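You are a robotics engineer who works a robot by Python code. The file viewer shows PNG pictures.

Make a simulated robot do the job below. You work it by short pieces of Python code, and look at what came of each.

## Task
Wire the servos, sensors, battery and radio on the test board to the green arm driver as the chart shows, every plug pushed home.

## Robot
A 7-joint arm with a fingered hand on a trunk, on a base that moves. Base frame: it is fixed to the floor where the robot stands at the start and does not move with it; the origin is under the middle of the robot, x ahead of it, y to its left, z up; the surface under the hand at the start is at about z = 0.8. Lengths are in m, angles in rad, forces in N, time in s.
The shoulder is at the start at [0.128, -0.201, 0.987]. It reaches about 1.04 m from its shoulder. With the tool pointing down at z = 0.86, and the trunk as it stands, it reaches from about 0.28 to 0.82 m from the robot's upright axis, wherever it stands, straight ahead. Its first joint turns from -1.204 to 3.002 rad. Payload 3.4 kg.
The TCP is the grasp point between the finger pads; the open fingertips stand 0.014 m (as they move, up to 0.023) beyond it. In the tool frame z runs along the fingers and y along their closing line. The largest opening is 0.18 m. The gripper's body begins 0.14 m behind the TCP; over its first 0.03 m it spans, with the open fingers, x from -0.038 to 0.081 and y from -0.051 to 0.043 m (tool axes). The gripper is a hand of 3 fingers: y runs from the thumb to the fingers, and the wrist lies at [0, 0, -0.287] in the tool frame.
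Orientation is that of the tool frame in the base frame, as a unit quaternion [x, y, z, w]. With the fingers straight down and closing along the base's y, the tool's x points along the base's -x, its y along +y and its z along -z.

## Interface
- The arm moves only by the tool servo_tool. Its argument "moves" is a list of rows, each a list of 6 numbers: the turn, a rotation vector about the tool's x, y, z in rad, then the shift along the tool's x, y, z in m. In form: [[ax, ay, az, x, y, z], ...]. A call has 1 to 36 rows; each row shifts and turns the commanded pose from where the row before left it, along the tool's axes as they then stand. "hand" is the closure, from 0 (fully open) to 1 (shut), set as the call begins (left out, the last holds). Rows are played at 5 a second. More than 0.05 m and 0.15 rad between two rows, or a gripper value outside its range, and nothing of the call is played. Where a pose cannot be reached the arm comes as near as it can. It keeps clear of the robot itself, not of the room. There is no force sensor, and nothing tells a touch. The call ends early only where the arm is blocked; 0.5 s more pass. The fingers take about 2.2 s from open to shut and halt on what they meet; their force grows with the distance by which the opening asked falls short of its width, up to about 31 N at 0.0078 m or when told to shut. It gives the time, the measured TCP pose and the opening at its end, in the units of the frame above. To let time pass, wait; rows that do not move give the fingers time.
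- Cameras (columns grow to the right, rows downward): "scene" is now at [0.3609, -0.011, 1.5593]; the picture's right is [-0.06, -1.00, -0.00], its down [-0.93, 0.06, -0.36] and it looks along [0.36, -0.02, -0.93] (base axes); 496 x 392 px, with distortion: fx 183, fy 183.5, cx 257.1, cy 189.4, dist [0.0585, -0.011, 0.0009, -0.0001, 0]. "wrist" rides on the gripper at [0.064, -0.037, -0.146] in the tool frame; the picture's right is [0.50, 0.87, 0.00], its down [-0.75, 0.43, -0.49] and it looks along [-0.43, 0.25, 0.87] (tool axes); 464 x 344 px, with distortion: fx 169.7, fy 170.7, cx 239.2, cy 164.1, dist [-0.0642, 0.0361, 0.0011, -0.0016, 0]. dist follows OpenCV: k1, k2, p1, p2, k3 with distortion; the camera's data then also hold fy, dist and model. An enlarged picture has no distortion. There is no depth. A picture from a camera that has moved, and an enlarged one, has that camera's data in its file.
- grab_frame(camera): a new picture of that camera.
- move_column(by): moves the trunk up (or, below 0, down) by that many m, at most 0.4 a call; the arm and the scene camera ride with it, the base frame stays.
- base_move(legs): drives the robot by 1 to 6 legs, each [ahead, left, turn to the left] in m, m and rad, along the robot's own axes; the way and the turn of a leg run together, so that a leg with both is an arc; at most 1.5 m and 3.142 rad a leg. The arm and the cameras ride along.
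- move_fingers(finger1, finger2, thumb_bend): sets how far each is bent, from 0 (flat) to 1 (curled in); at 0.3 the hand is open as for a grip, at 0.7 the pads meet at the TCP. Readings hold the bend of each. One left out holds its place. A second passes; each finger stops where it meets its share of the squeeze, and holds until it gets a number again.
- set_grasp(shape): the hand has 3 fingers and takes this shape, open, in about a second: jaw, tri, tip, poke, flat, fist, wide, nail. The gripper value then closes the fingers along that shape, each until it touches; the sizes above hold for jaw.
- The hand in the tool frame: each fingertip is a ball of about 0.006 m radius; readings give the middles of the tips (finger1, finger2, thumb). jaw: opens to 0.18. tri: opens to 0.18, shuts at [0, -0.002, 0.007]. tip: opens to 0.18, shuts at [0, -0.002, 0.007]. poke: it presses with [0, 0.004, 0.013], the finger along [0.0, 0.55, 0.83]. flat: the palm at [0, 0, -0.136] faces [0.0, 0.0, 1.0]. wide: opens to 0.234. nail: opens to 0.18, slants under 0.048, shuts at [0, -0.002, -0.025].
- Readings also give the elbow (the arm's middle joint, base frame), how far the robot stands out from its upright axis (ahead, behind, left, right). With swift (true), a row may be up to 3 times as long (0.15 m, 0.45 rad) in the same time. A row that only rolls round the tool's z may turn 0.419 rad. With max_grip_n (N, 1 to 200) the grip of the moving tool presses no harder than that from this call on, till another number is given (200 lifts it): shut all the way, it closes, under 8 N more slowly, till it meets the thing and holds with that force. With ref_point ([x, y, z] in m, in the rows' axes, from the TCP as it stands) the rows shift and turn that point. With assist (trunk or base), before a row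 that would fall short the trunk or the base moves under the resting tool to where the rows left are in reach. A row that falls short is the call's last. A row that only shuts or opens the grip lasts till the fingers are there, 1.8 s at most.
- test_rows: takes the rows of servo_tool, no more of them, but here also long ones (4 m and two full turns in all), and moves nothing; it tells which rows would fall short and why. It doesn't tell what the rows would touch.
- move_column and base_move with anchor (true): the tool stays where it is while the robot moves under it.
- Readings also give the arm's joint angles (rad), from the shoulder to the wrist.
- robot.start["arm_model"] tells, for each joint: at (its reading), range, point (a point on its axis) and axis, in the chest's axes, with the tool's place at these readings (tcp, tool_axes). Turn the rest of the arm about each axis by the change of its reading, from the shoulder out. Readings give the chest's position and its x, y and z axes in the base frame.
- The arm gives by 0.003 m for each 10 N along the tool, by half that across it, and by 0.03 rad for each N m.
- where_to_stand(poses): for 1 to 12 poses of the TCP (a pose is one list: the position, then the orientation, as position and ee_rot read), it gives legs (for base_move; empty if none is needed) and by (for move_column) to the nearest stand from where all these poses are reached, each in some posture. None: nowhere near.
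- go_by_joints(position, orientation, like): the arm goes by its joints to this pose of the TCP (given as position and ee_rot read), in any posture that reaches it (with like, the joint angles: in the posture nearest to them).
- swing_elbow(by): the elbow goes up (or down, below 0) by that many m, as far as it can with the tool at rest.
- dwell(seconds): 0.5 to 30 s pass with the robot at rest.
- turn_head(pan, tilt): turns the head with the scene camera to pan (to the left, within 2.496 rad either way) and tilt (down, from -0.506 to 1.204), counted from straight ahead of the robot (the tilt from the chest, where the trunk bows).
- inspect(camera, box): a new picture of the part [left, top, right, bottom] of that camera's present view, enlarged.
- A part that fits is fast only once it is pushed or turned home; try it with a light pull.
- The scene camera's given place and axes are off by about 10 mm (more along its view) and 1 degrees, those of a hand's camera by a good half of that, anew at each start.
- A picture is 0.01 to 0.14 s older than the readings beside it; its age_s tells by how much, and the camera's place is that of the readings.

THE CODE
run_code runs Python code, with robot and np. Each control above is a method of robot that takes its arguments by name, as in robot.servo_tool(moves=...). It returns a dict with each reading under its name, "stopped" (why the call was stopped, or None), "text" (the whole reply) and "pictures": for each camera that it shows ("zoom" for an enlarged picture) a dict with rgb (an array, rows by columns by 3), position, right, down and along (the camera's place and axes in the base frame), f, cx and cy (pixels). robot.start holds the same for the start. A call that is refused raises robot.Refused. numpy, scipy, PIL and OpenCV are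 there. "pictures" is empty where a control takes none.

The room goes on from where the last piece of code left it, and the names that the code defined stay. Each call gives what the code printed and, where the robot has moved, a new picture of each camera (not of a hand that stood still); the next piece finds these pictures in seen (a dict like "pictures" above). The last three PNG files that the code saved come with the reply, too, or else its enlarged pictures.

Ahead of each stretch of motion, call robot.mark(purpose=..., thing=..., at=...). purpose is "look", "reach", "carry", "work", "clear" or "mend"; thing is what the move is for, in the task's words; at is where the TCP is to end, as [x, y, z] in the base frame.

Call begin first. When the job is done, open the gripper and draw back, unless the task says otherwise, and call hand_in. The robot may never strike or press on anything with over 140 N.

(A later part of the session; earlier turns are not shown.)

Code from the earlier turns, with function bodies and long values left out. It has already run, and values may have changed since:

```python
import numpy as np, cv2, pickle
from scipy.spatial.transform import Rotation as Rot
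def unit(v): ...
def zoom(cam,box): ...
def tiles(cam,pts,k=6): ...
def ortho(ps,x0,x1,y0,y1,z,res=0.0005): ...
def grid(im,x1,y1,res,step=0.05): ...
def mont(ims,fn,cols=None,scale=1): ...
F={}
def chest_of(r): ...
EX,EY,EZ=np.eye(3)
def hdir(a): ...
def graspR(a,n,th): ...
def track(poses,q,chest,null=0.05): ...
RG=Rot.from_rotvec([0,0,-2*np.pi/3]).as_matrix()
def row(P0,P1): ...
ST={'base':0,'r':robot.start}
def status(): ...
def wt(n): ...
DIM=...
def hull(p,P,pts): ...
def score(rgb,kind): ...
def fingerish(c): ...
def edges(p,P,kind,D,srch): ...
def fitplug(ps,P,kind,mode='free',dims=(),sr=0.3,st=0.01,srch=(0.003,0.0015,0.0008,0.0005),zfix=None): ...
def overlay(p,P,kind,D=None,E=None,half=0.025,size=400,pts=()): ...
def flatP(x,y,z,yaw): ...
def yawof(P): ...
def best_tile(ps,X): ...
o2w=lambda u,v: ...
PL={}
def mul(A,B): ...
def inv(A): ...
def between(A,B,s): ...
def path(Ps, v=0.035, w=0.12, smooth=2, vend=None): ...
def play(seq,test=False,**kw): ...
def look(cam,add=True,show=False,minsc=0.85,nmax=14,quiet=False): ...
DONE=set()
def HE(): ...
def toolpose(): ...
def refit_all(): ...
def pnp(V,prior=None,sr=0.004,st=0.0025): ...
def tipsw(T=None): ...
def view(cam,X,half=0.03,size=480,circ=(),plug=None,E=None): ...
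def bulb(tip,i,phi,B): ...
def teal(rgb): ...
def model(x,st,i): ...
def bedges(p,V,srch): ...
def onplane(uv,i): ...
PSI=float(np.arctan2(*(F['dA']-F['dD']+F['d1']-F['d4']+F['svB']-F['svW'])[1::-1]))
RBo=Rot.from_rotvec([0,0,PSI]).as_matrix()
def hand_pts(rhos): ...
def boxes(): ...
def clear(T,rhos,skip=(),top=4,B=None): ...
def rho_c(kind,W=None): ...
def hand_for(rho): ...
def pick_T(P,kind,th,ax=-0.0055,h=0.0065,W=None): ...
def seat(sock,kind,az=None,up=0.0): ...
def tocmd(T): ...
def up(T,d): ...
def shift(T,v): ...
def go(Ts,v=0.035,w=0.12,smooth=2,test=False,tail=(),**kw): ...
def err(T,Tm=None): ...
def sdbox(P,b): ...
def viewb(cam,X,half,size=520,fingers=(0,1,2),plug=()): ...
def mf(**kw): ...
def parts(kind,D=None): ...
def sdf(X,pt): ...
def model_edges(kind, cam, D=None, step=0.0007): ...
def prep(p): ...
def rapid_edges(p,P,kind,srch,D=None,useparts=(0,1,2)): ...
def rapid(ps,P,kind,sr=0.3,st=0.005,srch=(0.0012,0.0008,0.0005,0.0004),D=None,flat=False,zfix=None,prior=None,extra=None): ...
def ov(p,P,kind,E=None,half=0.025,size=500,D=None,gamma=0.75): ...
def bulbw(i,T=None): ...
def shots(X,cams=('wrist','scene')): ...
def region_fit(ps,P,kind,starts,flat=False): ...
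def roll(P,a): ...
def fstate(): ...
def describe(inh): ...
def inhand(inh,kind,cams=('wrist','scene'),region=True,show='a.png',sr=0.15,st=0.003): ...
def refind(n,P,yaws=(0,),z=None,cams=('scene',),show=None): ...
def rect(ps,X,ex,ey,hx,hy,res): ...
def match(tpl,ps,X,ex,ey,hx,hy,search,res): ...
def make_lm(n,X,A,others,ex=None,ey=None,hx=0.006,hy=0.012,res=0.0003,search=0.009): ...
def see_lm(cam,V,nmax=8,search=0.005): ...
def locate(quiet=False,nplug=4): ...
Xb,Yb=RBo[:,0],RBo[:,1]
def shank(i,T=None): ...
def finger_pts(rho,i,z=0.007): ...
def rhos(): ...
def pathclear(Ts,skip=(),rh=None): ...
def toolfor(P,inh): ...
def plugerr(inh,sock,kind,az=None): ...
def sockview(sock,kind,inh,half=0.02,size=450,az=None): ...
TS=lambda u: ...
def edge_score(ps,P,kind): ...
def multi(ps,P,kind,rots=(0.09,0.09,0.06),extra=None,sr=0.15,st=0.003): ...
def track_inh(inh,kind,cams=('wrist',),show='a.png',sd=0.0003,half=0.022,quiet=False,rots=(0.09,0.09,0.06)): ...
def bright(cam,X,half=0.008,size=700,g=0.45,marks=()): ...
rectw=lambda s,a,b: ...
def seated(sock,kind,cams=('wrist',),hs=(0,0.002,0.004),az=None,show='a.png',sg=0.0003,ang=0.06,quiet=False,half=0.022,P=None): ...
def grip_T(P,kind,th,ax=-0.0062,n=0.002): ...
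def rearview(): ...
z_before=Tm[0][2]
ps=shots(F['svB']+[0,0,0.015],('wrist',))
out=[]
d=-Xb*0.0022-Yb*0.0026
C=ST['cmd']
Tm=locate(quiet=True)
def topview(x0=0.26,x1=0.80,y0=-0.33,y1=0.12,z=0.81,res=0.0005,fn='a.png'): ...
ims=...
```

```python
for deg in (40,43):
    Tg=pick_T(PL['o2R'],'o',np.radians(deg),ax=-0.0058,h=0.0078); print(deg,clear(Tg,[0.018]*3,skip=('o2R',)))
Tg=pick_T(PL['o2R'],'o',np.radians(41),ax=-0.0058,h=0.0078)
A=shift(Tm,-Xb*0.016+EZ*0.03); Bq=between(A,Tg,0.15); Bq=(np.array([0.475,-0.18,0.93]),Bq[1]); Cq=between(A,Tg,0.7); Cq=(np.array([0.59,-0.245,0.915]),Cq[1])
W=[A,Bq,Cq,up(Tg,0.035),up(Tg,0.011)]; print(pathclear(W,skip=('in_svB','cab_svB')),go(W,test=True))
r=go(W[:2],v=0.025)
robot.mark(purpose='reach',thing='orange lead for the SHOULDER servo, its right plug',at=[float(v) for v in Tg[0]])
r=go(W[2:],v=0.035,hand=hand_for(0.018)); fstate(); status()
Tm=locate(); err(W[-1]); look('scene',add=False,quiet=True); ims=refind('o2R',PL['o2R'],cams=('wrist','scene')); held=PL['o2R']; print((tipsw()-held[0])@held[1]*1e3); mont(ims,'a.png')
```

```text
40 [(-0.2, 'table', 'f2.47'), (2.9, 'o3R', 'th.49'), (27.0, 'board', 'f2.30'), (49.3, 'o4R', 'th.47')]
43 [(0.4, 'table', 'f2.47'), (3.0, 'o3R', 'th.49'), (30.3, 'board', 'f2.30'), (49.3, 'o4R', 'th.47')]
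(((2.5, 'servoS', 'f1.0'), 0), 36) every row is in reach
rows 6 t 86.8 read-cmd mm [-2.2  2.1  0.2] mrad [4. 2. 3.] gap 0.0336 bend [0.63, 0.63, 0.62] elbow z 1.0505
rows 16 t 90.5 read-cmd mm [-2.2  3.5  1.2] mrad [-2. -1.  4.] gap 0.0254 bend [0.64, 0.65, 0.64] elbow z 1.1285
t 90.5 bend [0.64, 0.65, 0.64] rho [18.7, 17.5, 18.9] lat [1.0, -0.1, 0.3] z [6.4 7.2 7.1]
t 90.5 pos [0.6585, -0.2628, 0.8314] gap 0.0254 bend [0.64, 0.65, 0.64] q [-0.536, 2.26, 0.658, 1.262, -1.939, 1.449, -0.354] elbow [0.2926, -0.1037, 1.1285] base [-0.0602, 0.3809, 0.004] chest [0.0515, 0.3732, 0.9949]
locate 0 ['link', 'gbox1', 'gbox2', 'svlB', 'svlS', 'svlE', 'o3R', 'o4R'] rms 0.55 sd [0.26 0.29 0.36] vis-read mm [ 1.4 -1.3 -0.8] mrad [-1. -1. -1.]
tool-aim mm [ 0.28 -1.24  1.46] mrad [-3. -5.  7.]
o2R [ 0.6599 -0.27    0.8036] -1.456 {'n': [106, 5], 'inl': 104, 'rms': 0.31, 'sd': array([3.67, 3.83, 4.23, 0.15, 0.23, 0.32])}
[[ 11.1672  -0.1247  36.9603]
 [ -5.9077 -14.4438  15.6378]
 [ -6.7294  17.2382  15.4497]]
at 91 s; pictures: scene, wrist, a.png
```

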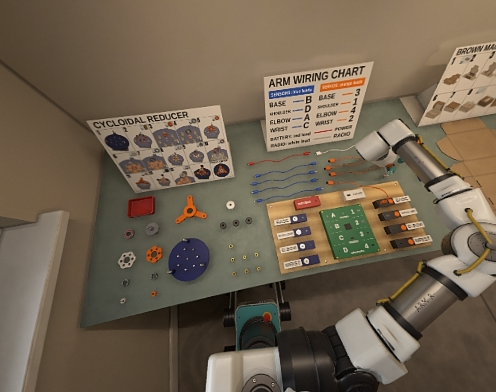

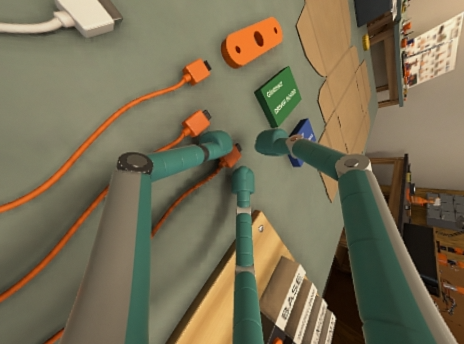

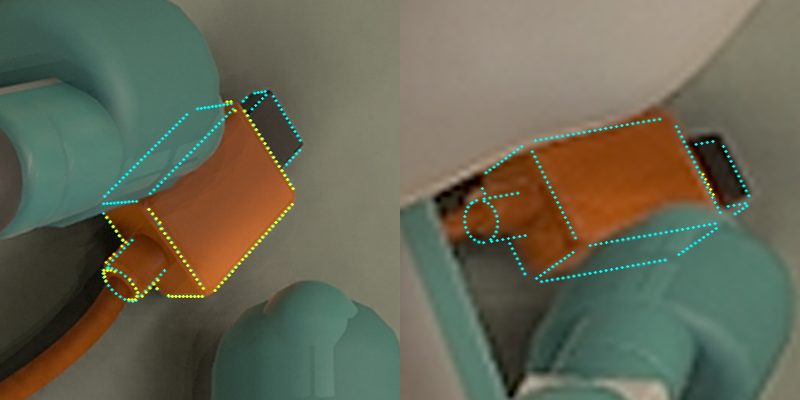

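```python
src=open('lib.py').read()
src=src.replace("return np.concatenate(o+([extra(Pc)] if extra else [])+[x*w])","return np.concatenate(o+([extra(Pc)] if extra else [])+[np.repeat(x*w/4,16)])")
src=src.replace("hid=((np.linalg.norm(d-al[...,None]*v[:,None],axis=2)<p['occ'][1][None]+0.0015)","hid=((np.linalg.norm(d-al[...,None]*v[:,None],axis=2)<p['occ'][1][None]+0.001)").replace("z['occ']=(Pp[k]@T[1].T+T[0],Rr[k]+0.001)","z['occ']=(Pp[k]@T[1].T+T[0],np.where(Rr[k]>0.012,Rr[k]-0.006,Rr[k]))")
for a_,b_ in(("def rapid_edges","def ov("),("def shots","def region_fit")): exec(src[src.index(a_):src.index(b_)])
open('lib.py','w').write(src)
lib19=r'''
def ztable(X): return 0.7999+0.0015*X[1]
def refind(n,P=None,yaws=(0,),z=None,cams=('scene',),side=False,quiet=False):
    P=P or PL[n]; k=n[0]; ST['parts']=(0,1,2); D=DIM[k]; h=(D['W'] if side or k in'br' else D['T'])/2; z=(z or ztable(P[0]))+h
    mk=lambda d:roll(flatP(P[0][0],P[0][1],z,yawof(P)+d),np.pi/2 if side else 0); ps=shots(mk(0)[0],cams)
    P=region_fit(ps,mk(0),k,[mk(d) for d in yaws],flat=True)[0][1]
    Pc,info,E=rapid(ps,P,k,flat=True,zfix=0.00005); PL[n]=Pc
    if not quiet: print(n,Pc[0],round(yawof(Pc),3),info['n'],info['inl'],info['rms'])
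    return [ov(p,Pc,k,e,size=400) for p,e in zip(ps,E)]
def rel(P): print('tips in plug mm',((tipsw()-P[0])@P[1]*1e3).round(1).tolist())
'''
exec(lib19); open('lib.py','a').write(lib19)
ims=refind('o2R',cams=('wrist','scene')); held=PL.pop('o2R')
Tg=pick_T(held,'o',np.radians(41),ax=-0.0058,h=0.0075)
r=go([Tg],v=0.005); fstate(); Tm=locate(quiet=True); err(Tg); rel(held)
```

```text
o2R [ 0.6604 -0.2693  0.8045] -1.457 [133, 69] 195 0.48
rows 5 t 91.7 read-cmd mm [0.6 2.9 2.3] mrad [-4. -1.  7.] gap 0.025 bend [0.64, 0.65, 0.64] elbow z 1.12
t 91.7 bend [0.64, 0.65, 0.64] rho [18.7, 17.5, 17.8] lat [1.0, -0.1, -0.2] z [6.4 7.2 7.7]
tool-aim mm [0.63 0.36 1.12] mrad [1. 2. 5.]
tips in plug mm [[10.7, -0.2, 23.9], [-6.6, -14.5, 2.7], [-6.6, 16.0, 2.0]]
at 92 s; pictures: scene, wrist, 1552_zoom.png, 1553_zoom.png, 1554_zoom.png
```

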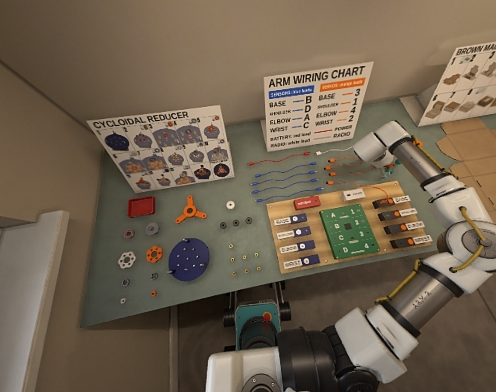

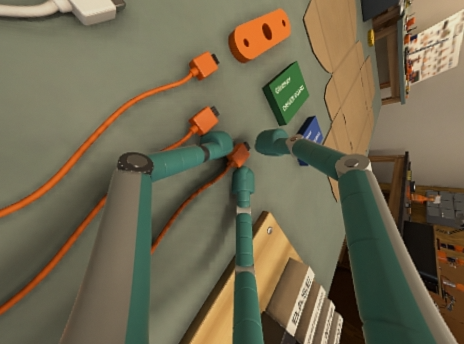

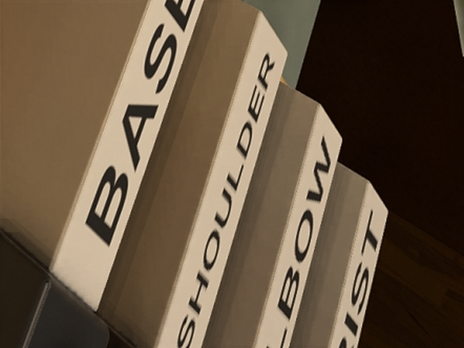

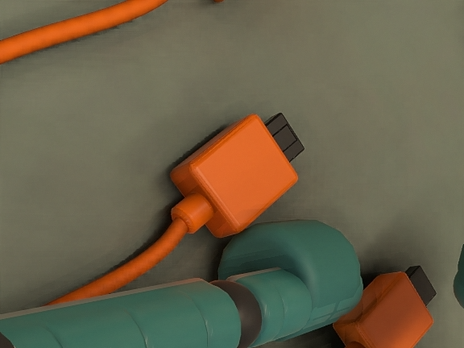

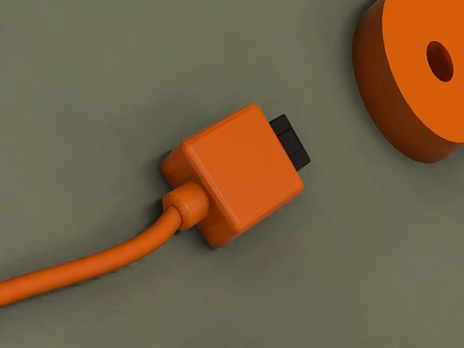

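```python
r=mf(finger2=0.675,thumb_bend=0.665)
Tm=locate(quiet=True); look('scene',add=False,quiet=True); inh=track_inh(mul(inv(Tm),held),'o',('wrist','scene'),sd=0.002); describe(inh)
```

```text
t 92.9 bend [0.64, 0.69, 0.62] rho [18.7, 9.6, 20.0] lat [1.0, 1.6, -0.1] z [6.4 5.  4.5]
inh [48, 33] scores [46, 41, 41, 39] moved mm [ 2.5 -0.7 -2. ] deg [-0.8 -2.5  7.9]
theta 44.0 z in plug [ 0.72 -0.09 -0.69] tips in plug mm [[9.1, -1.3, 24.4], [-9.7, -5.2, 7.3], [-9.4, 19.8, 5.1]]
at 93 s; pictures: scene, wrist, a.png
```

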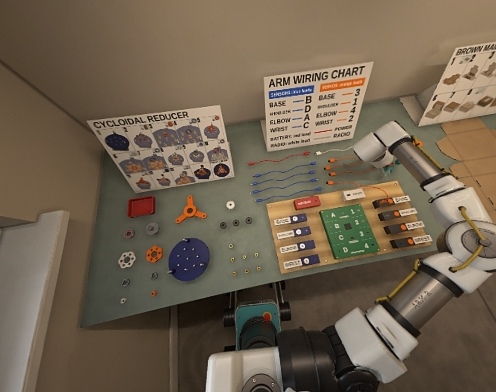

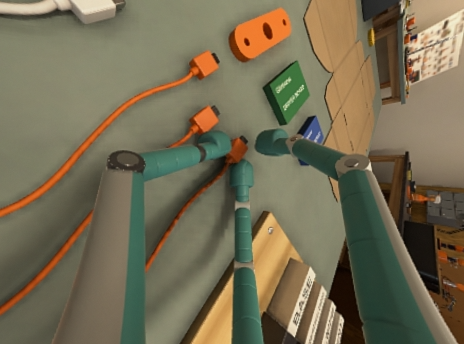

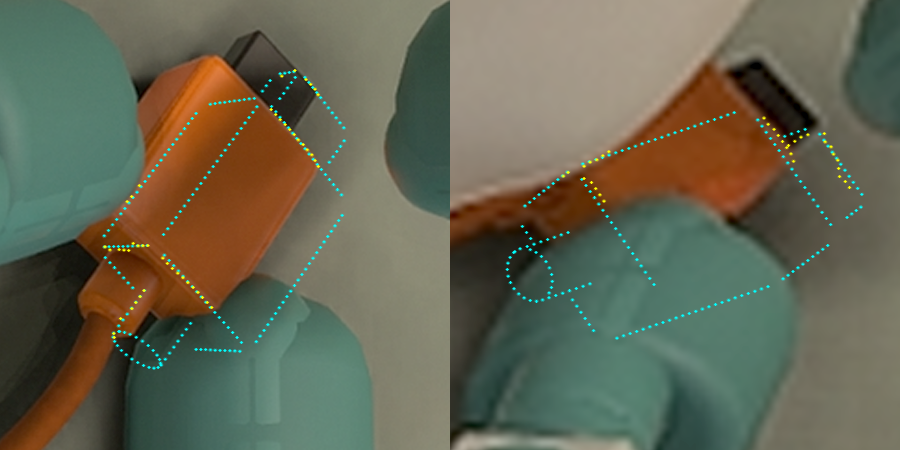

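```python
lib20=r'''
def guess_inh(kind,a_tool,ax=-0.006,n=0.002):
    t=np.array(ST['r']['fingertips']); l=unit(t[2]-t[1]); a=unit(a_tool-l*(l@a_tool)); R=np.stack([a,l,np.cross(a,l)],1)
    return (t[1]+t[2])/2-R@np.array([ax,0,n]),R
def find_inh(kind,a_tool,cams=('wrist','scene'),show='a.png',n=None):
    ST['parts']=(0,1,2); g=guess_inh(kind,a_tool,n=(0.002 if kind in'ow' else 0.001) if n is None else n); P=mul(ST['tool'],g); ps=shots(P[0],cams); out=[]
    for c,Pr in region_fit(ps,P,kind,[P,roll(P,0.2),roll(P,-0.2)] if kind in'ow' else [P])[:2]+[(0,P)]:
        if kind in'br':
            l=unit(P[1][:,1]-Pr[1][:,0]*(P[1][:,1]@Pr[1][:,0])); Pr=(Pr[0],np.stack([Pr[1][:,0],l,np.cross(Pr[1][:,0],l)],1))
        out+=multi(ps,Pr,kind,(0,0.07,0),st=0.003)[:1]
    out.sort(key=lambda a:-a[0]); sc,Pc,info,E=out[0]; inh=mul(inv(ST['tool']),Pc)
    print('inh',info['n'],'scores',[round(o[0]) for o in out],'sd',info['sd']); describe(inh); ST['ims']=[ov(p,Pc,kind,e,0.022,450) for p,e in zip(ps,E)]
    if show: mont(ST['ims'],show)
    return inh
'''
exec(lib20); open('lib.py','a').write(lib20)
inh=find_inh('o',Tm[1].T@held[1][:,0]); print(mul(Tm,inh))
```

```text
inh [146, 48] scores [125, 124, 124] sd [4.4  7.51 3.93 0.05 0.1  0.13]
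theta 42.3 z in plug [ 0.74 -0.01 -0.67] tips in plug mm [[11.0, -11.4, 19.9], [-7.4, -12.7, 1.9], [-6.8, 12.3, 2.9]]
(array([ 0.6664, -0.2675,  0.8059]), array([[ 0.2597,  0.9556,  0.1393],
       [-0.9656,  0.2554,  0.0483],
       [ 0.0106, -0.147 ,  0.9891]]))
at 93 s; pictures: a.png
```

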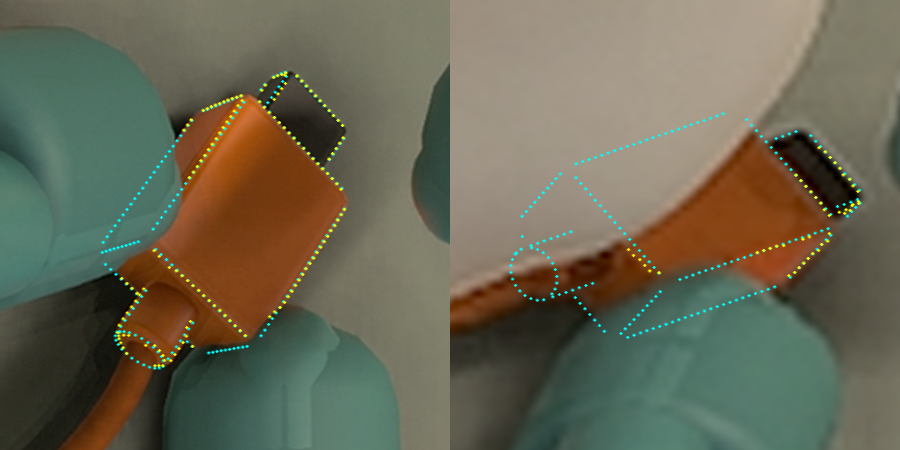

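```python
robot.mark(purpose='carry',thing='orange lead, plug into driver port 1',at=[float(v) for v in toolfor(seat('d1','o'),inh)[0]])
r=go([up(Tm,0.04)],v=0.014); fstate()
Tm=locate(quiet=True); look('scene',add=False,quiet=True); inh=track_inh(inh,'o',('wrist','scene'),sd=0.002); describe(inh)
P0=mul(Tm,inh); P1=seat('d1','o',up=0.045); Pm=between(P0,P1,0.4); Pm=(np.r_[Pm[0][:2]+[0.02,0.02],0.92],Pm[1])
W=[toolfor(Pm,inh),toolfor(P1,inh),toolfor(seat('d1','o',up=0.016),inh)]
print(pathclear(W),go(W,test=True),clear(toolfor(seat('d1','o',up=0.004),inh),[0.008]+rhos()[1:]))
```

```text
rows 5 t 94.4 read-cmd mm [-2.   2.9  0.3] mrad [1. 2. 3.] gap 0.0149 bend [0.64, 0.67, 0.65] elbow z 1.1378
t 94.4 bend [0.64, 0.67, 0.65] rho [18.7, 12.6, 16.5] lat [1.0, -0.9, -0.0] z [6.4 6.7 6.9]
inh [0, 0] scores [0, 0, 0, 0] moved mm [-0.  0.  0.] deg [ 0.  0. -0.]
theta 42.3 z in plug [ 0.74 -0.01 -0.67] tips in plug mm [[11.0, -11.4, 19.9], [-6.2, -16.6, 0.7], [-4.2, 9.0, 2.2]]
(((5.6, 'driver', 'f1.47'), 37), 38) every row is in reach [(-0.1, 'driver', 'f1.47'), (24.1, 'board', 'f1.47'), (34.1, 'table', 'f1.47'), (46.4, 'radio', 'f2.0')]
at 94 s; pictures: scene, wrist, a.png
```

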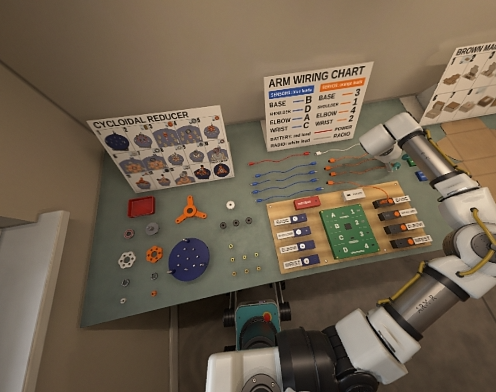

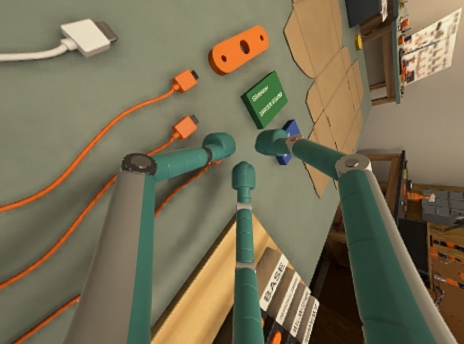

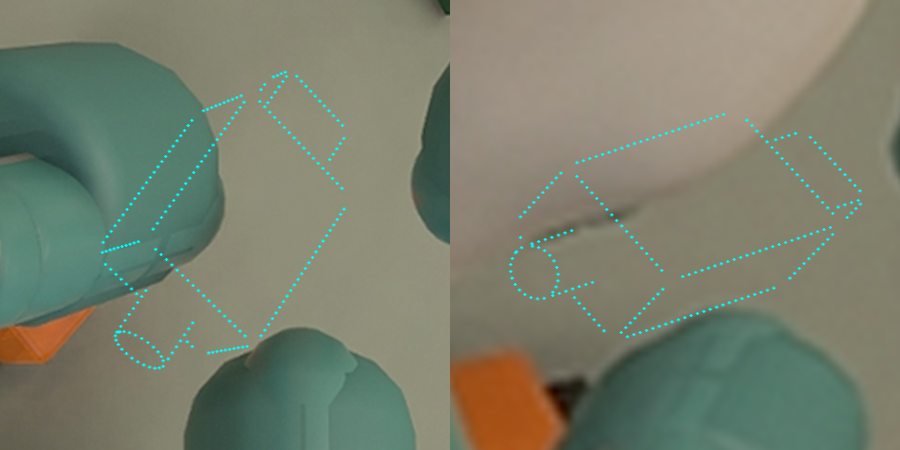

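```python
ims=refind('o2R',shift(held,[0.004,0,0]),yaws=(0,0.2,-0.2),cams=('scene','wrist'))+refind('o3R',cams=('wrist',))
Tg=pick_T(PL['o2R'],'o',np.radians(41),ax=-0.0042,h=0.0078); print(clear(Tg,[0.018]*3,skip=('o2R',)))
mont(ims,'a.png')
```

```text
o2R [ 0.6622 -0.2851  0.8045] -1.711 [7, 0] 7 0.26
o3R [ 0.7059 -0.2528  0.8045] -1.433 [168] 154 0.68
[(-3.0, 'o3R', 'th.50'), (-0.5, 'table', 'f2.47'), (33.4, 'o4R', 'th.50'), (43.1, 'board', 'f2.30')]
at 94 s; pictures: a.png
```

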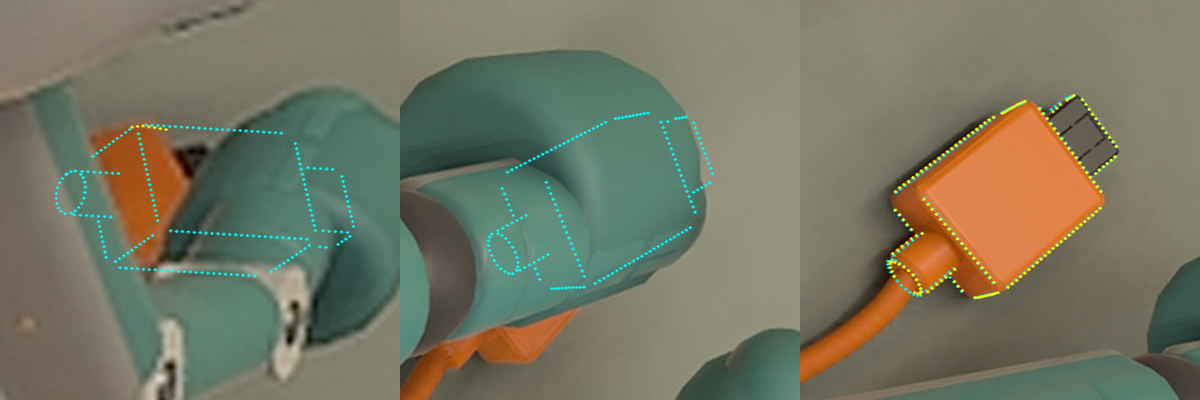

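```python
PL.pop('o2R'); P=flatP(0.665,-0.268,0.8045,-1.35); Tg=pick_T(P,'o',np.radians(41),ax=-0.0042,h=0.0078)
robot.mark(purpose='mend',thing='orange lead, right plug: grip it anew',at=[float(v) for v in Tg[0]])
r=go([up(Tg,0.012)],v=0.012,hand=hand_for(0.0185)); fstate(); Tm=locate(quiet=True); look('scene',add=False,quiet=True)
ims=refind('o2R',P,yaws=(0,0.15,-0.15),cams=('wrist','scene')); mont(ims,'a.png')
Tg=pick_T(PL['o2R'],'o',np.radians(41),ax=-0.0042,h=0.0078); print(clear(Tg,[0.0185]*3,skip=('o2R',)))
```

```text
rows 4 t 95.8 read-cmd mm [-1.8  2.9  1.5] mrad [-5.  0. -3.] gap 0.025 bend [0.64, 0.64, 0.65] elbow z 1.1225
t 95.8 bend [0.64, 0.64, 0.65] rho [18.7, 19.7, 20.1] lat [1.0, 0.4, -0.1] z [6.4 6.8 7.8]
o2R [ 0.6622 -0.2709  0.8045] -1.419 [162, 14] 167 0.61
[(-0.7, 'table', 'f2.47'), (1.1, 'o3R', 'th.50'), (27.1, 'board', 'f2.30'), (46.6, 'o4R', 'th.47')]
at 96 s; pictures: scene, wrist, a.png
```

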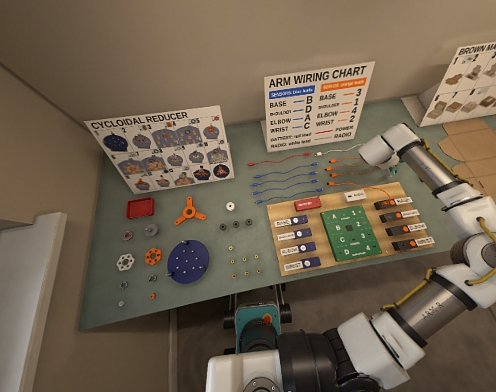

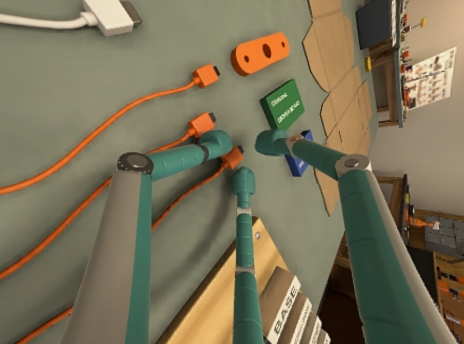

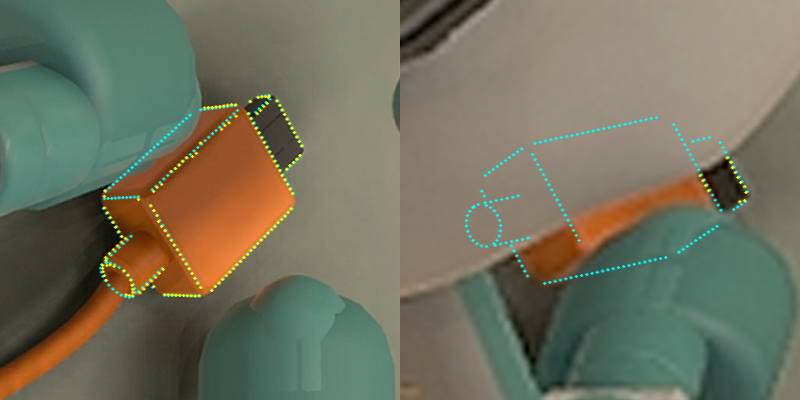

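```python
held=PL.pop('o2R')
r=go([Tg],v=0.005); fstate(); Tm=locate(quiet=True); err(Tg); rel(held)
r=play([ST['cmd']],hand=hand_for(0.0128)); fstate(); im0=zoom('wrist',[200,120,280,180])['rgb']
r=mf(finger1=0.68)
Tm=locate(quiet=True); look('scene',add=False,quiet=True); inh=find_inh('o',Tm[1].T@held[1][:,0]); mont([im0]+ST['ims'],'a.png')
```

```text
rows 5 t 97.2 read-cmd mm [0.5 3.3 2.1] mrad [ 0. -2.  5.] gap 0.0252 bend [0.64, 0.64, 0.64] elbow z 1.1205
t 97.2 bend [0.64, 0.64, 0.64] rho [18.7, 19.7, 19.2] lat [1.0, 0.4, 0.1] z [6.4 6.8 6.9]
tool-aim mm [1.07 0.54 1.15] mrad [ 4. -1.  5.]
tips in plug mm [[12.2, 0.4, 24.2], [-6.4, -15.7, 2.2], [-6.0, 17.8, 2.5]]
rows 1 t 98.4 read-cmd mm [0.2 2.6 1.4] mrad [ 1. -0.  4.] gap 0.0146 bend [0.71, 0.67, 0.66] elbow z 1.1181
t 98.4 bend [0.71, 0.67, 0.66] rho [2.0, 14.1, 13.1] lat [0.2, -1.4, 0.4] z [2.2 6.9 6.8]
t 99.5 bend [0.68, 0.66, 0.66] rho [10.3, 15.3, 14.2] lat [0.4, -0.7, 0.3] z [7.8 7.4 7.2]
inh [107, 20] scores [91, 90, 89] sd [ 5.63 11.91  3.66  0.06  0.12  0.14]
theta 40.4 z in plug [ 0.76  0.02 -0.65] tips in plug mm [[7.1, -0.6, 15.0], [-4.5, -13.4, 1.6], [-4.5, 12.7, 2.8]]
at 100 s; pictures: scene, wrist, a.png
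```

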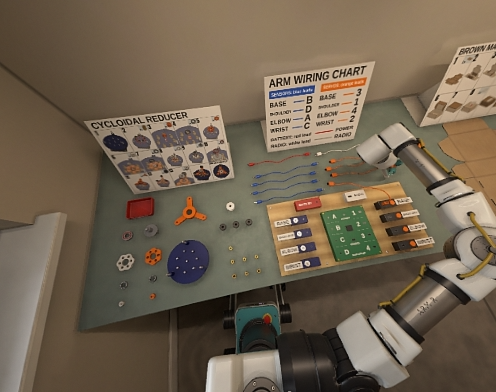

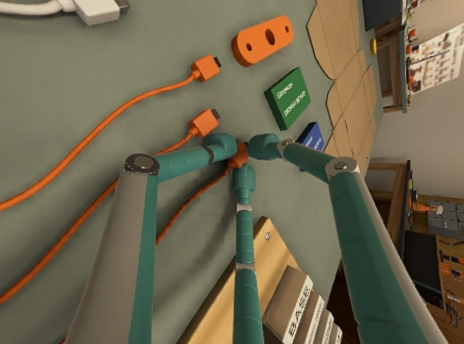

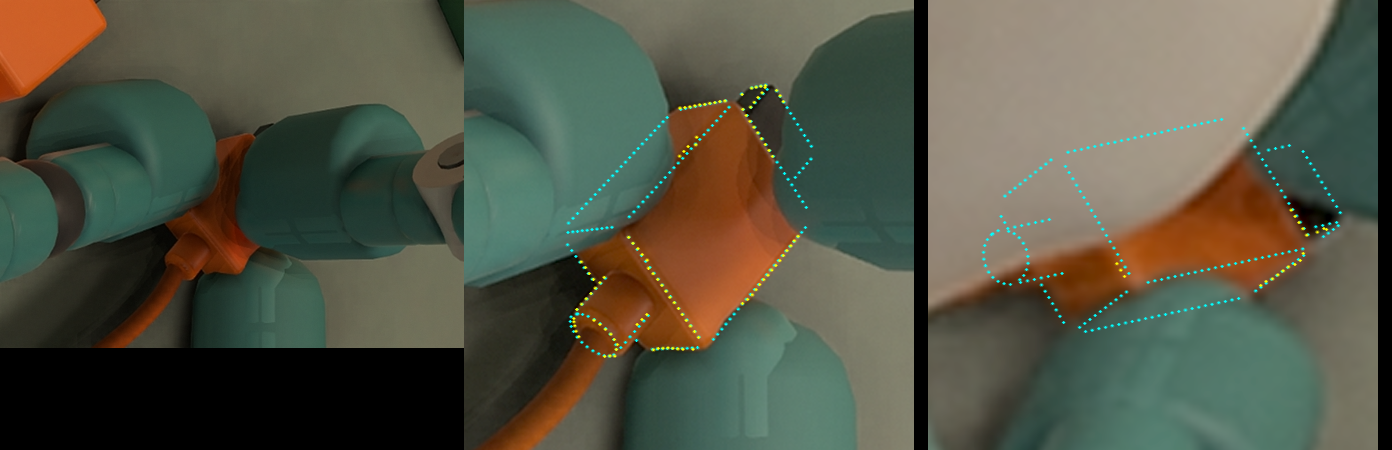

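```python
r=mf(finger2=0.665,thumb_bend=0.665)
Tm=locate(quiet=True); look('scene',add=False,quiet=True); inh=find_inh('o',inh[1][:,0]); im0=ST['ims'][0]
robot.mark(purpose='carry',thing='orange lead, plug into driver port 1',at=[float(v) for v in toolfor(seat('d1','o'),inh)[0]])
r=go([up(Tm,0.04)],v=0.014); fstate()
Tm=locate(quiet=True); look('scene',add=False,quiet=True); inh=track_inh(inh,'o',('wrist','scene'),sd=0.002); describe(inh); mont([im0]+ST['ims'],'a.png')
```

```text
t 100.9 bend [0.68, 0.66, 0.67] rho [10.3, 16.9, 14.3] lat [0.4, -0.7, -0.3] z [7.8 8.3 7.7]
inh [137, 25] scores [105, 102, 100] sd [5.4  6.76 4.16 0.06 0.1  0.13]
theta 40.3 z in plug [ 0.76 -0.05 -0.64] tips in plug mm [[6.7, 1.3, 15.2], [-4.8, -14.2, 2.0], [-4.7, 13.1, 0.9]]
rows 5 t 102.5 read-cmd mm [-1.9  3.9  0.3] mrad [ 1. -0.  4.] gap 0.0053 bend [0.68, 0.65, 0.69] elbow z 1.1347
t 102.5 bend [0.68, 0.65, 0.69] rho [10.3, 18.1, 11.9] lat [0.4, -0.1, 0.5] z [7.8 7.2 9.3]
inh [109, 43] scores [100, 100, 97, 70] moved mm [ 0.5 -2.9 -0.1] deg [-2.5 -4.1 -8.3]
theta 44.6 z in plug [ 0.71  0.09 -0.7 ] tips in plug mm [[6.6, 4.5, 15.0], [-5.0, -12.8, 1.9], [-4.7, 13.7, 2.4]]
at 103 s; pictures: scene, wrist, a.png
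```

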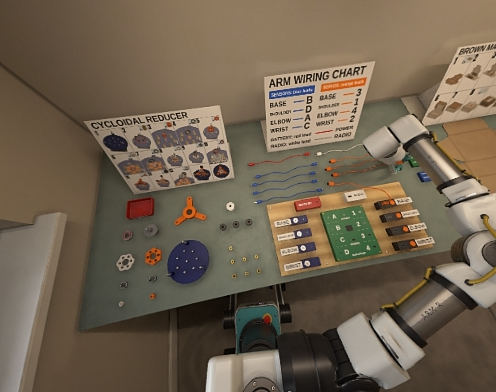

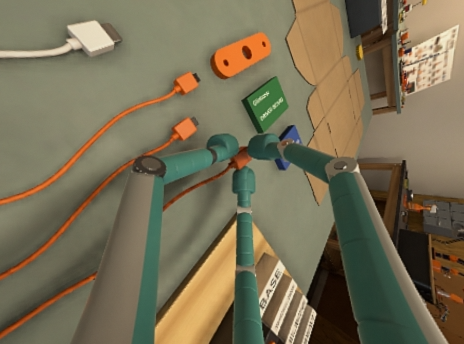

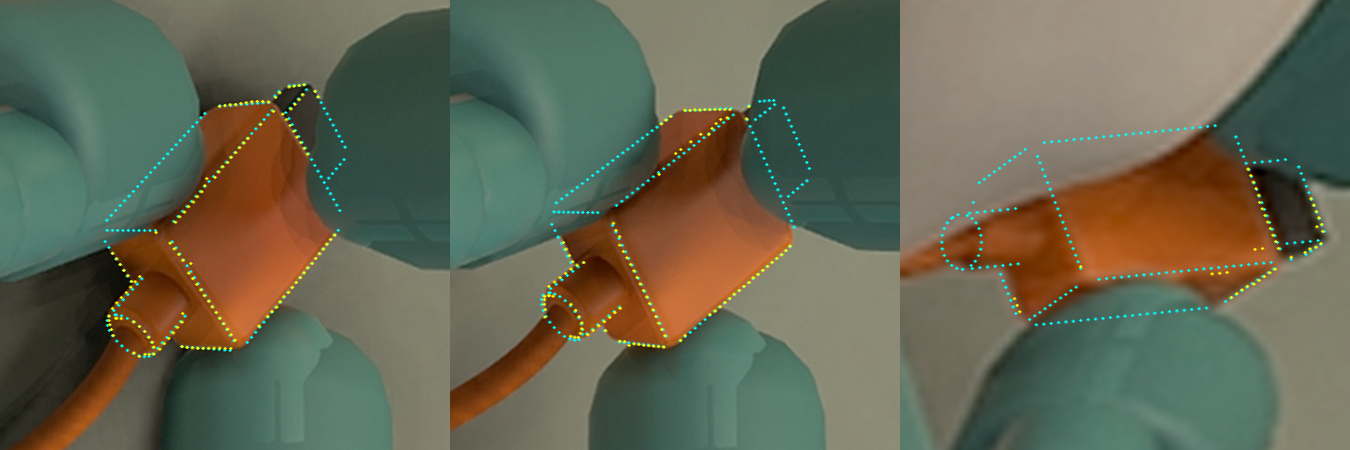

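```python
P0=mul(Tm,inh); P1=seat('d1','o',up=0.045); Pm=between(P0,P1,0.4); Pm=(np.r_[Pm[0][:2]+[0.02,0.02],0.92],Pm[1])
W=[toolfor(Pm,inh),toolfor(P1,inh),toolfor(seat('d1','o',up=0.02),inh)]
print(pathclear(W),go(W,test=True))
r=go(W,v=0.03,w=0.12); fstate(); print(r['elbow'])
Tm=locate(); look('scene',add=False,quiet=True); inh=track_inh(inh,'o',('wrist','scene'),sd=0.0005); describe(inh); plugerr(inh,'d1','o')
mont(ST['ims']+[view('scene',np.array([0.54,-0.07,0.83]),0.14,450)],'a.png')
```

```text
(((14.0, 'driver', 'f1.47'), 37), 38) every row is in reach
rows 20 t 107.0 read-cmd mm [-2.   3.5  0.8] mrad [-3.  5.  1.] gap 0.0052 bend [0.68, 0.65, 0.69] elbow z 0.8198
t 107.0 bend [0.68, 0.65, 0.69] rho [10.3, 18.8, 11.9] lat [0.4, -0.4, 0.5] z [7.8 6.8 9.3]
[0.0283, -0.1681, 0.8198]
locate 9 [] rms 0.69 sd [0.09 0.07 0.08] vis-read mm [ 0.7 -0.2 -0.9] mrad [ 1. -2.  2.]
inh [104, 86] scores [124, 124, 123, 123] moved mm [0.6 0.  1.6] deg [ -0.4 -11.2  -0.2]
theta 55.8 z in plug [ 0.56  0.1  -0.82] tips in plug mm [[8.5, 4.4, 12.0], [-5.5, -13.7, 1.5], [-5.1, 13.7, 1.9]]
d1 tip off mm [-5.29  1.15] tip h 13.14 face h 19.99 tilt/yaw deg [ 0.2 11.5  0.5]
at 107 s; pictures: scene, wrist, a.png
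```

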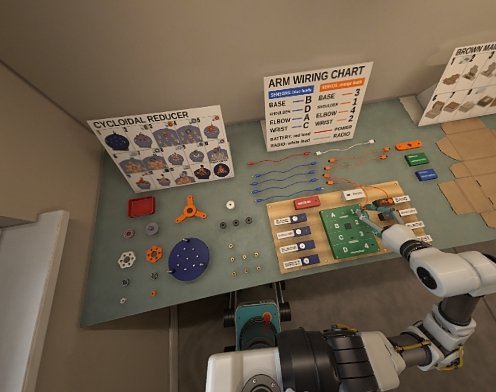

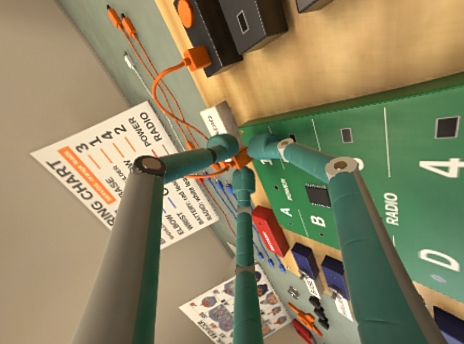

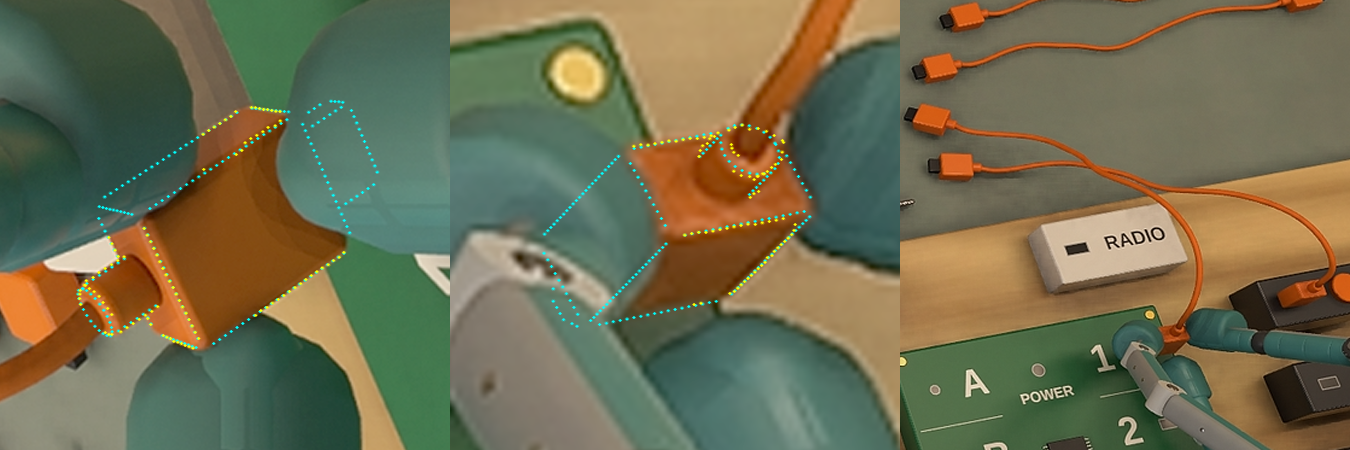

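```python
r=mf(finger1=0.705)
Tm=locate(quiet=True); look('scene',add=False,quiet=True); inh=track_inh(inh,'o',('wrist','scene'),sd=0.001,rots=(0.05,0.14,0.05)); describe(inh); plugerr(inh,'d1','o')
```

```text
t 108.4 bend [0.7, 0.64, 0.68] rho [6.9, 20.3, 11.4] lat [0.6, -0.1, -0.4] z [6.7 6.3 8. ]
inh [13, 1] scores [10, 5, 4, 4] moved mm [-1.9 -2.3 -0.7] deg [ 13.7 -12.6  -6.9]
theta 68.5 z in plug [ 0.37 -0.06 -0.93] tips in plug mm [[8.4, 9.3, 8.1], [-2.2, -12.1, 5.7], [-5.5, 14.8, 0.8]]
d1 tip off mm [-7.34  5.83] tip h 16.27 face h 22.65 tilt/yaw deg [  5.7  23.8 -13.9]
at 109 s; pictures: scene, wrist, a.png
```

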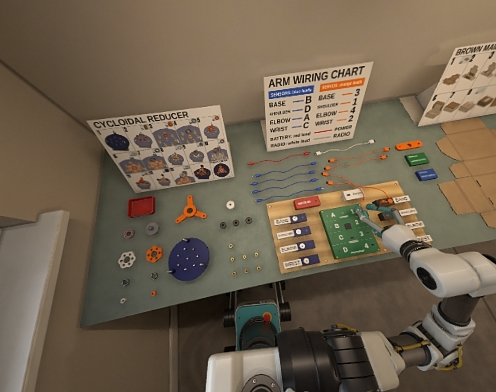

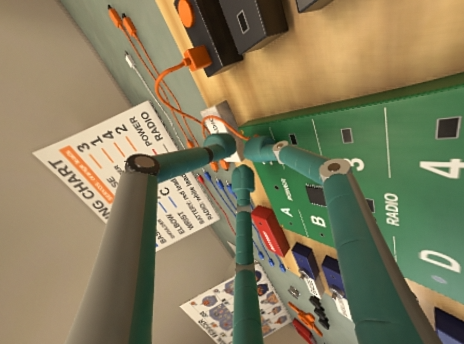

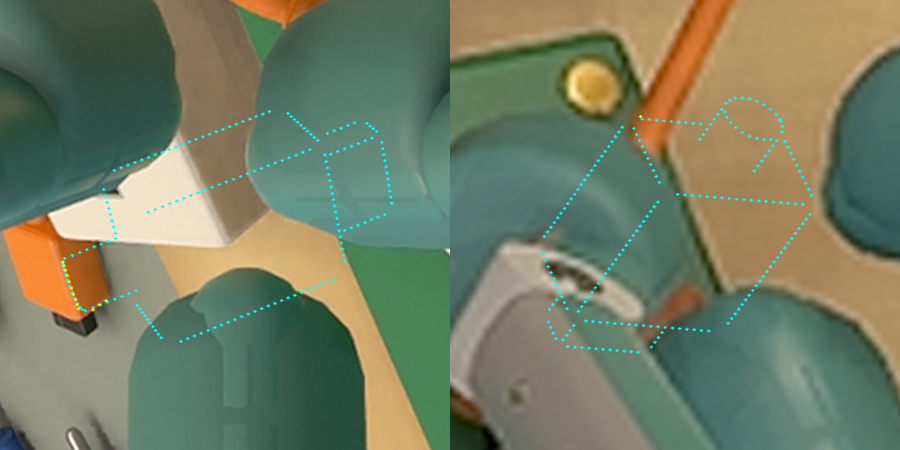

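```python
robot.mark(purpose='mend',thing='orange lead: pick its dropped plug off the driver',at=[float(v) for v in Tm[0]+[0,-0.02,0.05]])
r=go([shift(Tm,[0.0,-0.025,0.05])],v=0.02,hand=hand_for(0.02)); fstate(); Tm=locate(quiet=True); look('scene',add=False,quiet=True)
mont([view('scene',F['d1']+[0.01,0,0],0.06,600),view('wrist',F['d1']+[0.01,0,0],0.06,600)],'a.png')
```

```text
rows 5 t 110.2 read-cmd mm [-1.9  2.2  0.5] mrad [-2. -1.  3.] gap 0.0291 bend [0.64, 0.64, 0.63] elbow z 0.8535
t 110.2 bend [0.64, 0.64, 0.63] rho [20.6, 19.5, 20.8] lat [0.7, 0.3, -0.3] z [6.9 7.3 6.9]
at 110 s; pictures: scene, wrist, a.png
```

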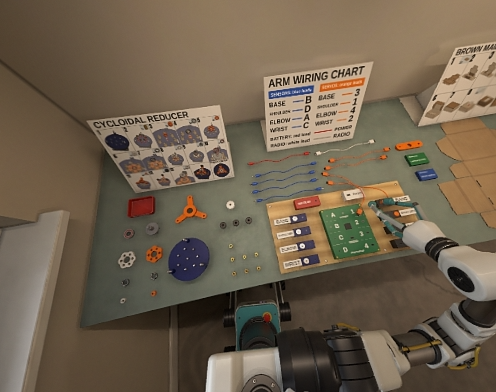

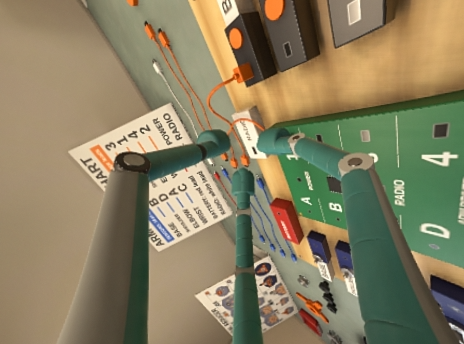

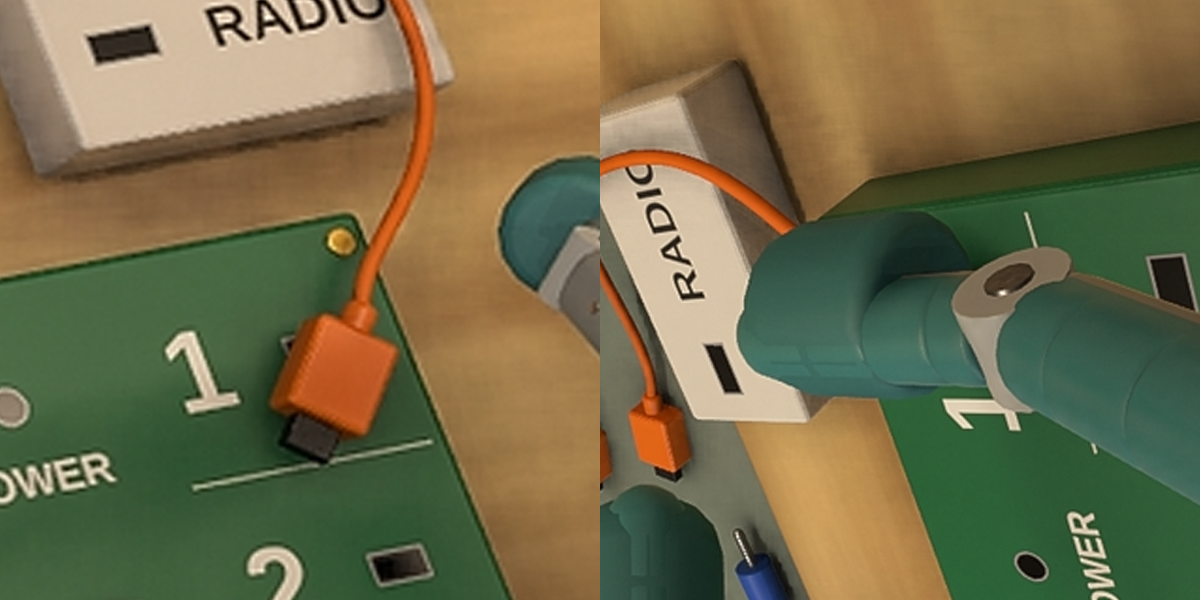

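```python
ims=refind('o2R',flatP(0.452,-0.058,0.839,2.75),yaws=(0,0.2,-0.2),z=F['d1'][2]-0.0002); P=PL['o2R']; mont(ims,'a.png')
for deg in (41,45):
    Tg=pick_T(P,'o',np.radians(deg),ax=-0.0045,h=0.0075); print(clear(Tg,[0.018]*3,skip=('o2R',)))
    m1=(np.array([0.46,-0.06,0.92]),graspR(hdir(PSI+np.pi/2+0.2),EZ,np.radians(70))@RG)
    print(robot.test_rows(moves=[[float(x) for x in row(a,b)] for a,b in zip([ST['cmd'],tocmd(m1),tocmd(up(Tg,0.04))],[tocmd(m1),tocmd(up(Tg,0.04)),tocmd(Tg)])])['text'])
    o=track([ST['cmd'],m1,up(Tg,0.04),Tg],ST['r']['joint angles'],chest_of(ST['r'])); print([(q.round(2),round(e,3),pts[3].round(2)) for q,e,em,pts in o][-1])
```

```text
o2R [ 0.4522 -0.0544  0.8391] 2.539 [188] 174 0.53
[(-6.7, 'cab_svB', 'th.30'), (-0.5, 'driver', 'f2.47'), (2.8, 'in_svB', 'th.28'), (12.3, 'radio', 'f2.50')]
every row is in reach
fingertips at the last pose, as now bent (base frame): [[0.44, -0.047, 0.864], [0.467, -0.044, 0.84], [0.446, -0.073, 0.84]]
(array([-0.5 ,  2.38, -0.01,  1.  , -0.35,  2.01,  1.24]), np.float64(0.001), array([ 0.3 , -0.09,  1.14]))
[(-6.3, 'cab_svB', 'th.30'), (0.3, 'driver', 'f2.47'), (7.9, 'in_svB', 'th.28'), (13.5, 'radio', 'f2.50')]
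every row is in reach
fingertips at the last pose, as now bent (base frame): [[0.438, -0.046, 0.862], [0.467, -0.044, 0.84], [0.446, -0.074, 0.84]]
(array([-0.44,  2.3 ,  0.12,  1.06, -0.47,  1.97,  1.34]), np.float64(0.0), array([ 0.28, -0.11,  1.14]))
at 110 s; pictures: scene, wrist, a.png
```

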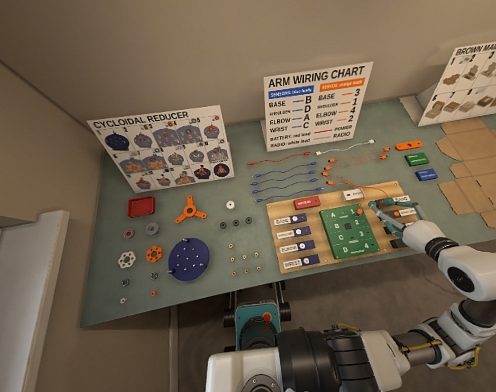

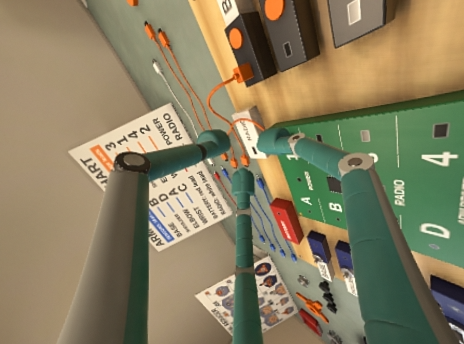

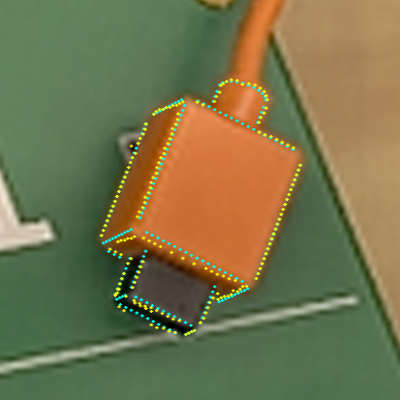

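```python
ZD=F['d1'][2]-0.0002
Tg=pick_T(P,'o',np.radians(43),ax=-0.0046,h=0.0078)
Bq=between(Tm,Tg,0.6); Bq=(np.r_[Bq[0][:2],0.905],Bq[1]); W=[Bq,up(Tg,0.04),up(Tg,0.012)]; print(pathclear(W),go(W,test=True))
r=go(W,v=0.025,w=0.13,hand=hand_for(0.018)); fstate(); print(r['joint angles'],r['elbow'])
Tm=locate(); err(W[-1]); look('scene',add=False,quiet=True); ims=refind('o2R',z=ZD,cams=('wrist','scene')); rel(PL['o2R']); mont(ims,'a.png')
```

```text
(((-4.9, 'cab_svB', 'th.30'), 26), 27) every row is in reach
rows 17 t 114.2 read-cmd mm [-1.6  2.8  1. ] mrad [-0.  2.  1.] gap 0.0259 bend [0.64, 0.65, 0.65] elbow z 1.1656
t 114.2 bend [0.64, 0.65, 0.65] rho [18.5, 18.7, 19.5] lat [0.3, 0.3, -0.6] z [6.9 7.5 7.2]
[-0.394, 2.377, -0.028, 1.07, -0.368, 1.99, 1.276] [0.2835, -0.0853, 1.1656]
locate 15 [] rms 0.68 sd [0.09 0.06 0.07] vis-read mm [-0.8  0.9 -0.1] mrad [ 3. -1. -1.]
tool-aim mm [-1.77  0.97  0.72] mrad [ 2.  5. -1.]
o2R [ 0.4525 -0.0539  0.8394] 2.585 [125, 111] 204 0.57
tips in plug mm [[13.2, -0.6, 35.3], [-5.0, -15.2, 13.0], [-4.2, 17.4, 13.2]]
at 114 s; pictures: scene, wrist, a.png
```

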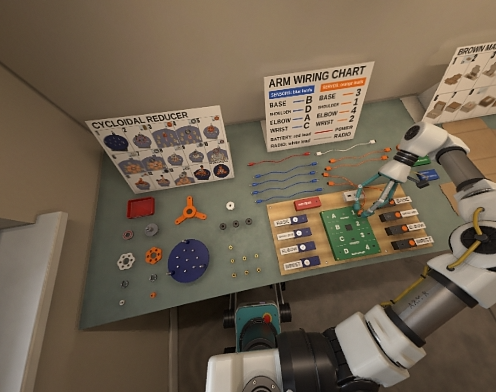

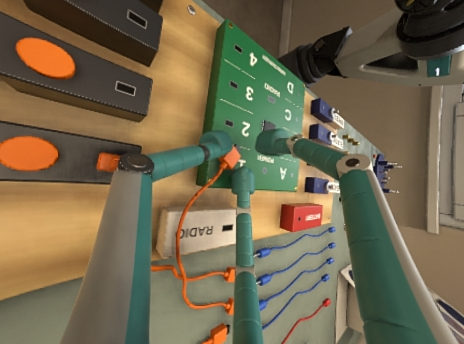

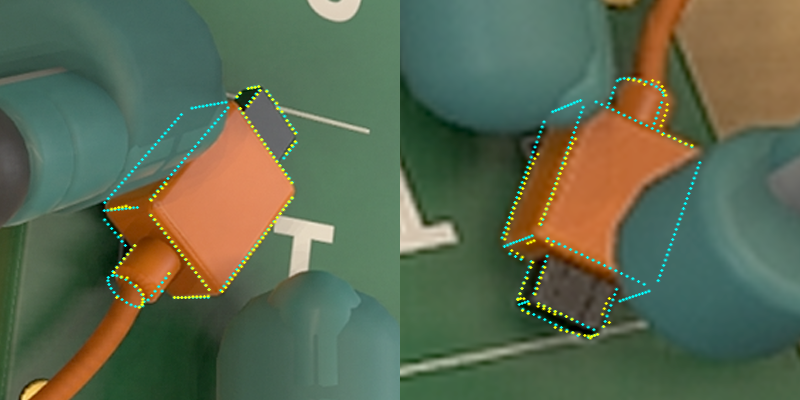

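```python
held=PL.pop('o2R'); Tg=pick_T(held,'o',np.radians(43),ax=-0.0046,h=0.0076)
r=go([Tg],v=0.005); fstate(); Tm=locate(quiet=True); err(Tg); rel(held)
r=play([ST['cmd']]*2,hand=hand_for(0.0108)); fstate(); im0=zoom('wrist',[200,120,280,180])['rgb']
Tm=locate(quiet=True); look('scene',add=False,quiet=True); inh=find_inh('o',Tm[1].T@held[1][:,0]); mont([im0]+ST['ims'],'a.png')
```

```text
rows 5 t 115.4 read-cmd mm [-1.5  2.1  2.4] mrad [-8. -1.  2.] gap 0.0254 bend [0.64, 0.65, 0.65] elbow z 1.163
t 115.4 bend [0.64, 0.65, 0.65] rho [18.5, 18.7, 19.5] lat [0.3, 0.3, -0.6] z [6.9 7.5 7.2]
tool-aim mm [ 0.27 -0.08  0.79] mrad [-10.  -3.   1.]
tips in plug mm [[11.7, -0.7, 23.1], [-6.0, -16.0, 1.0], [-6.7, 16.6, 1.3]]
rows 2 t 116.8 read-cmd mm [-1.1  3.8  3.3] mrad [ 0. -3.  1.] gap 0.0048 bend [0.76, 0.71, 0.74] elbow z 1.1619
t 116.8 bend [0.76, 0.71, 0.74] rho [-13.5, 2.9, 2.8] lat [3.0, -7.7, -0.0] z [-2.9  4.1  4.5]
inh [2, 70] scores [56, 55, 34] sd [34.67 60.26 29.    0.34  0.47  0.73]
theta 31.8 z in plug [ 0.85 -0.35 -0.39] tips in plug mm [[-16.9, 8.2, -1.6], [-6.1, -1.4, 12.6], [-4.4, 7.9, 7.0]]
at 117 s; pictures: scene, wrist, a.png
```

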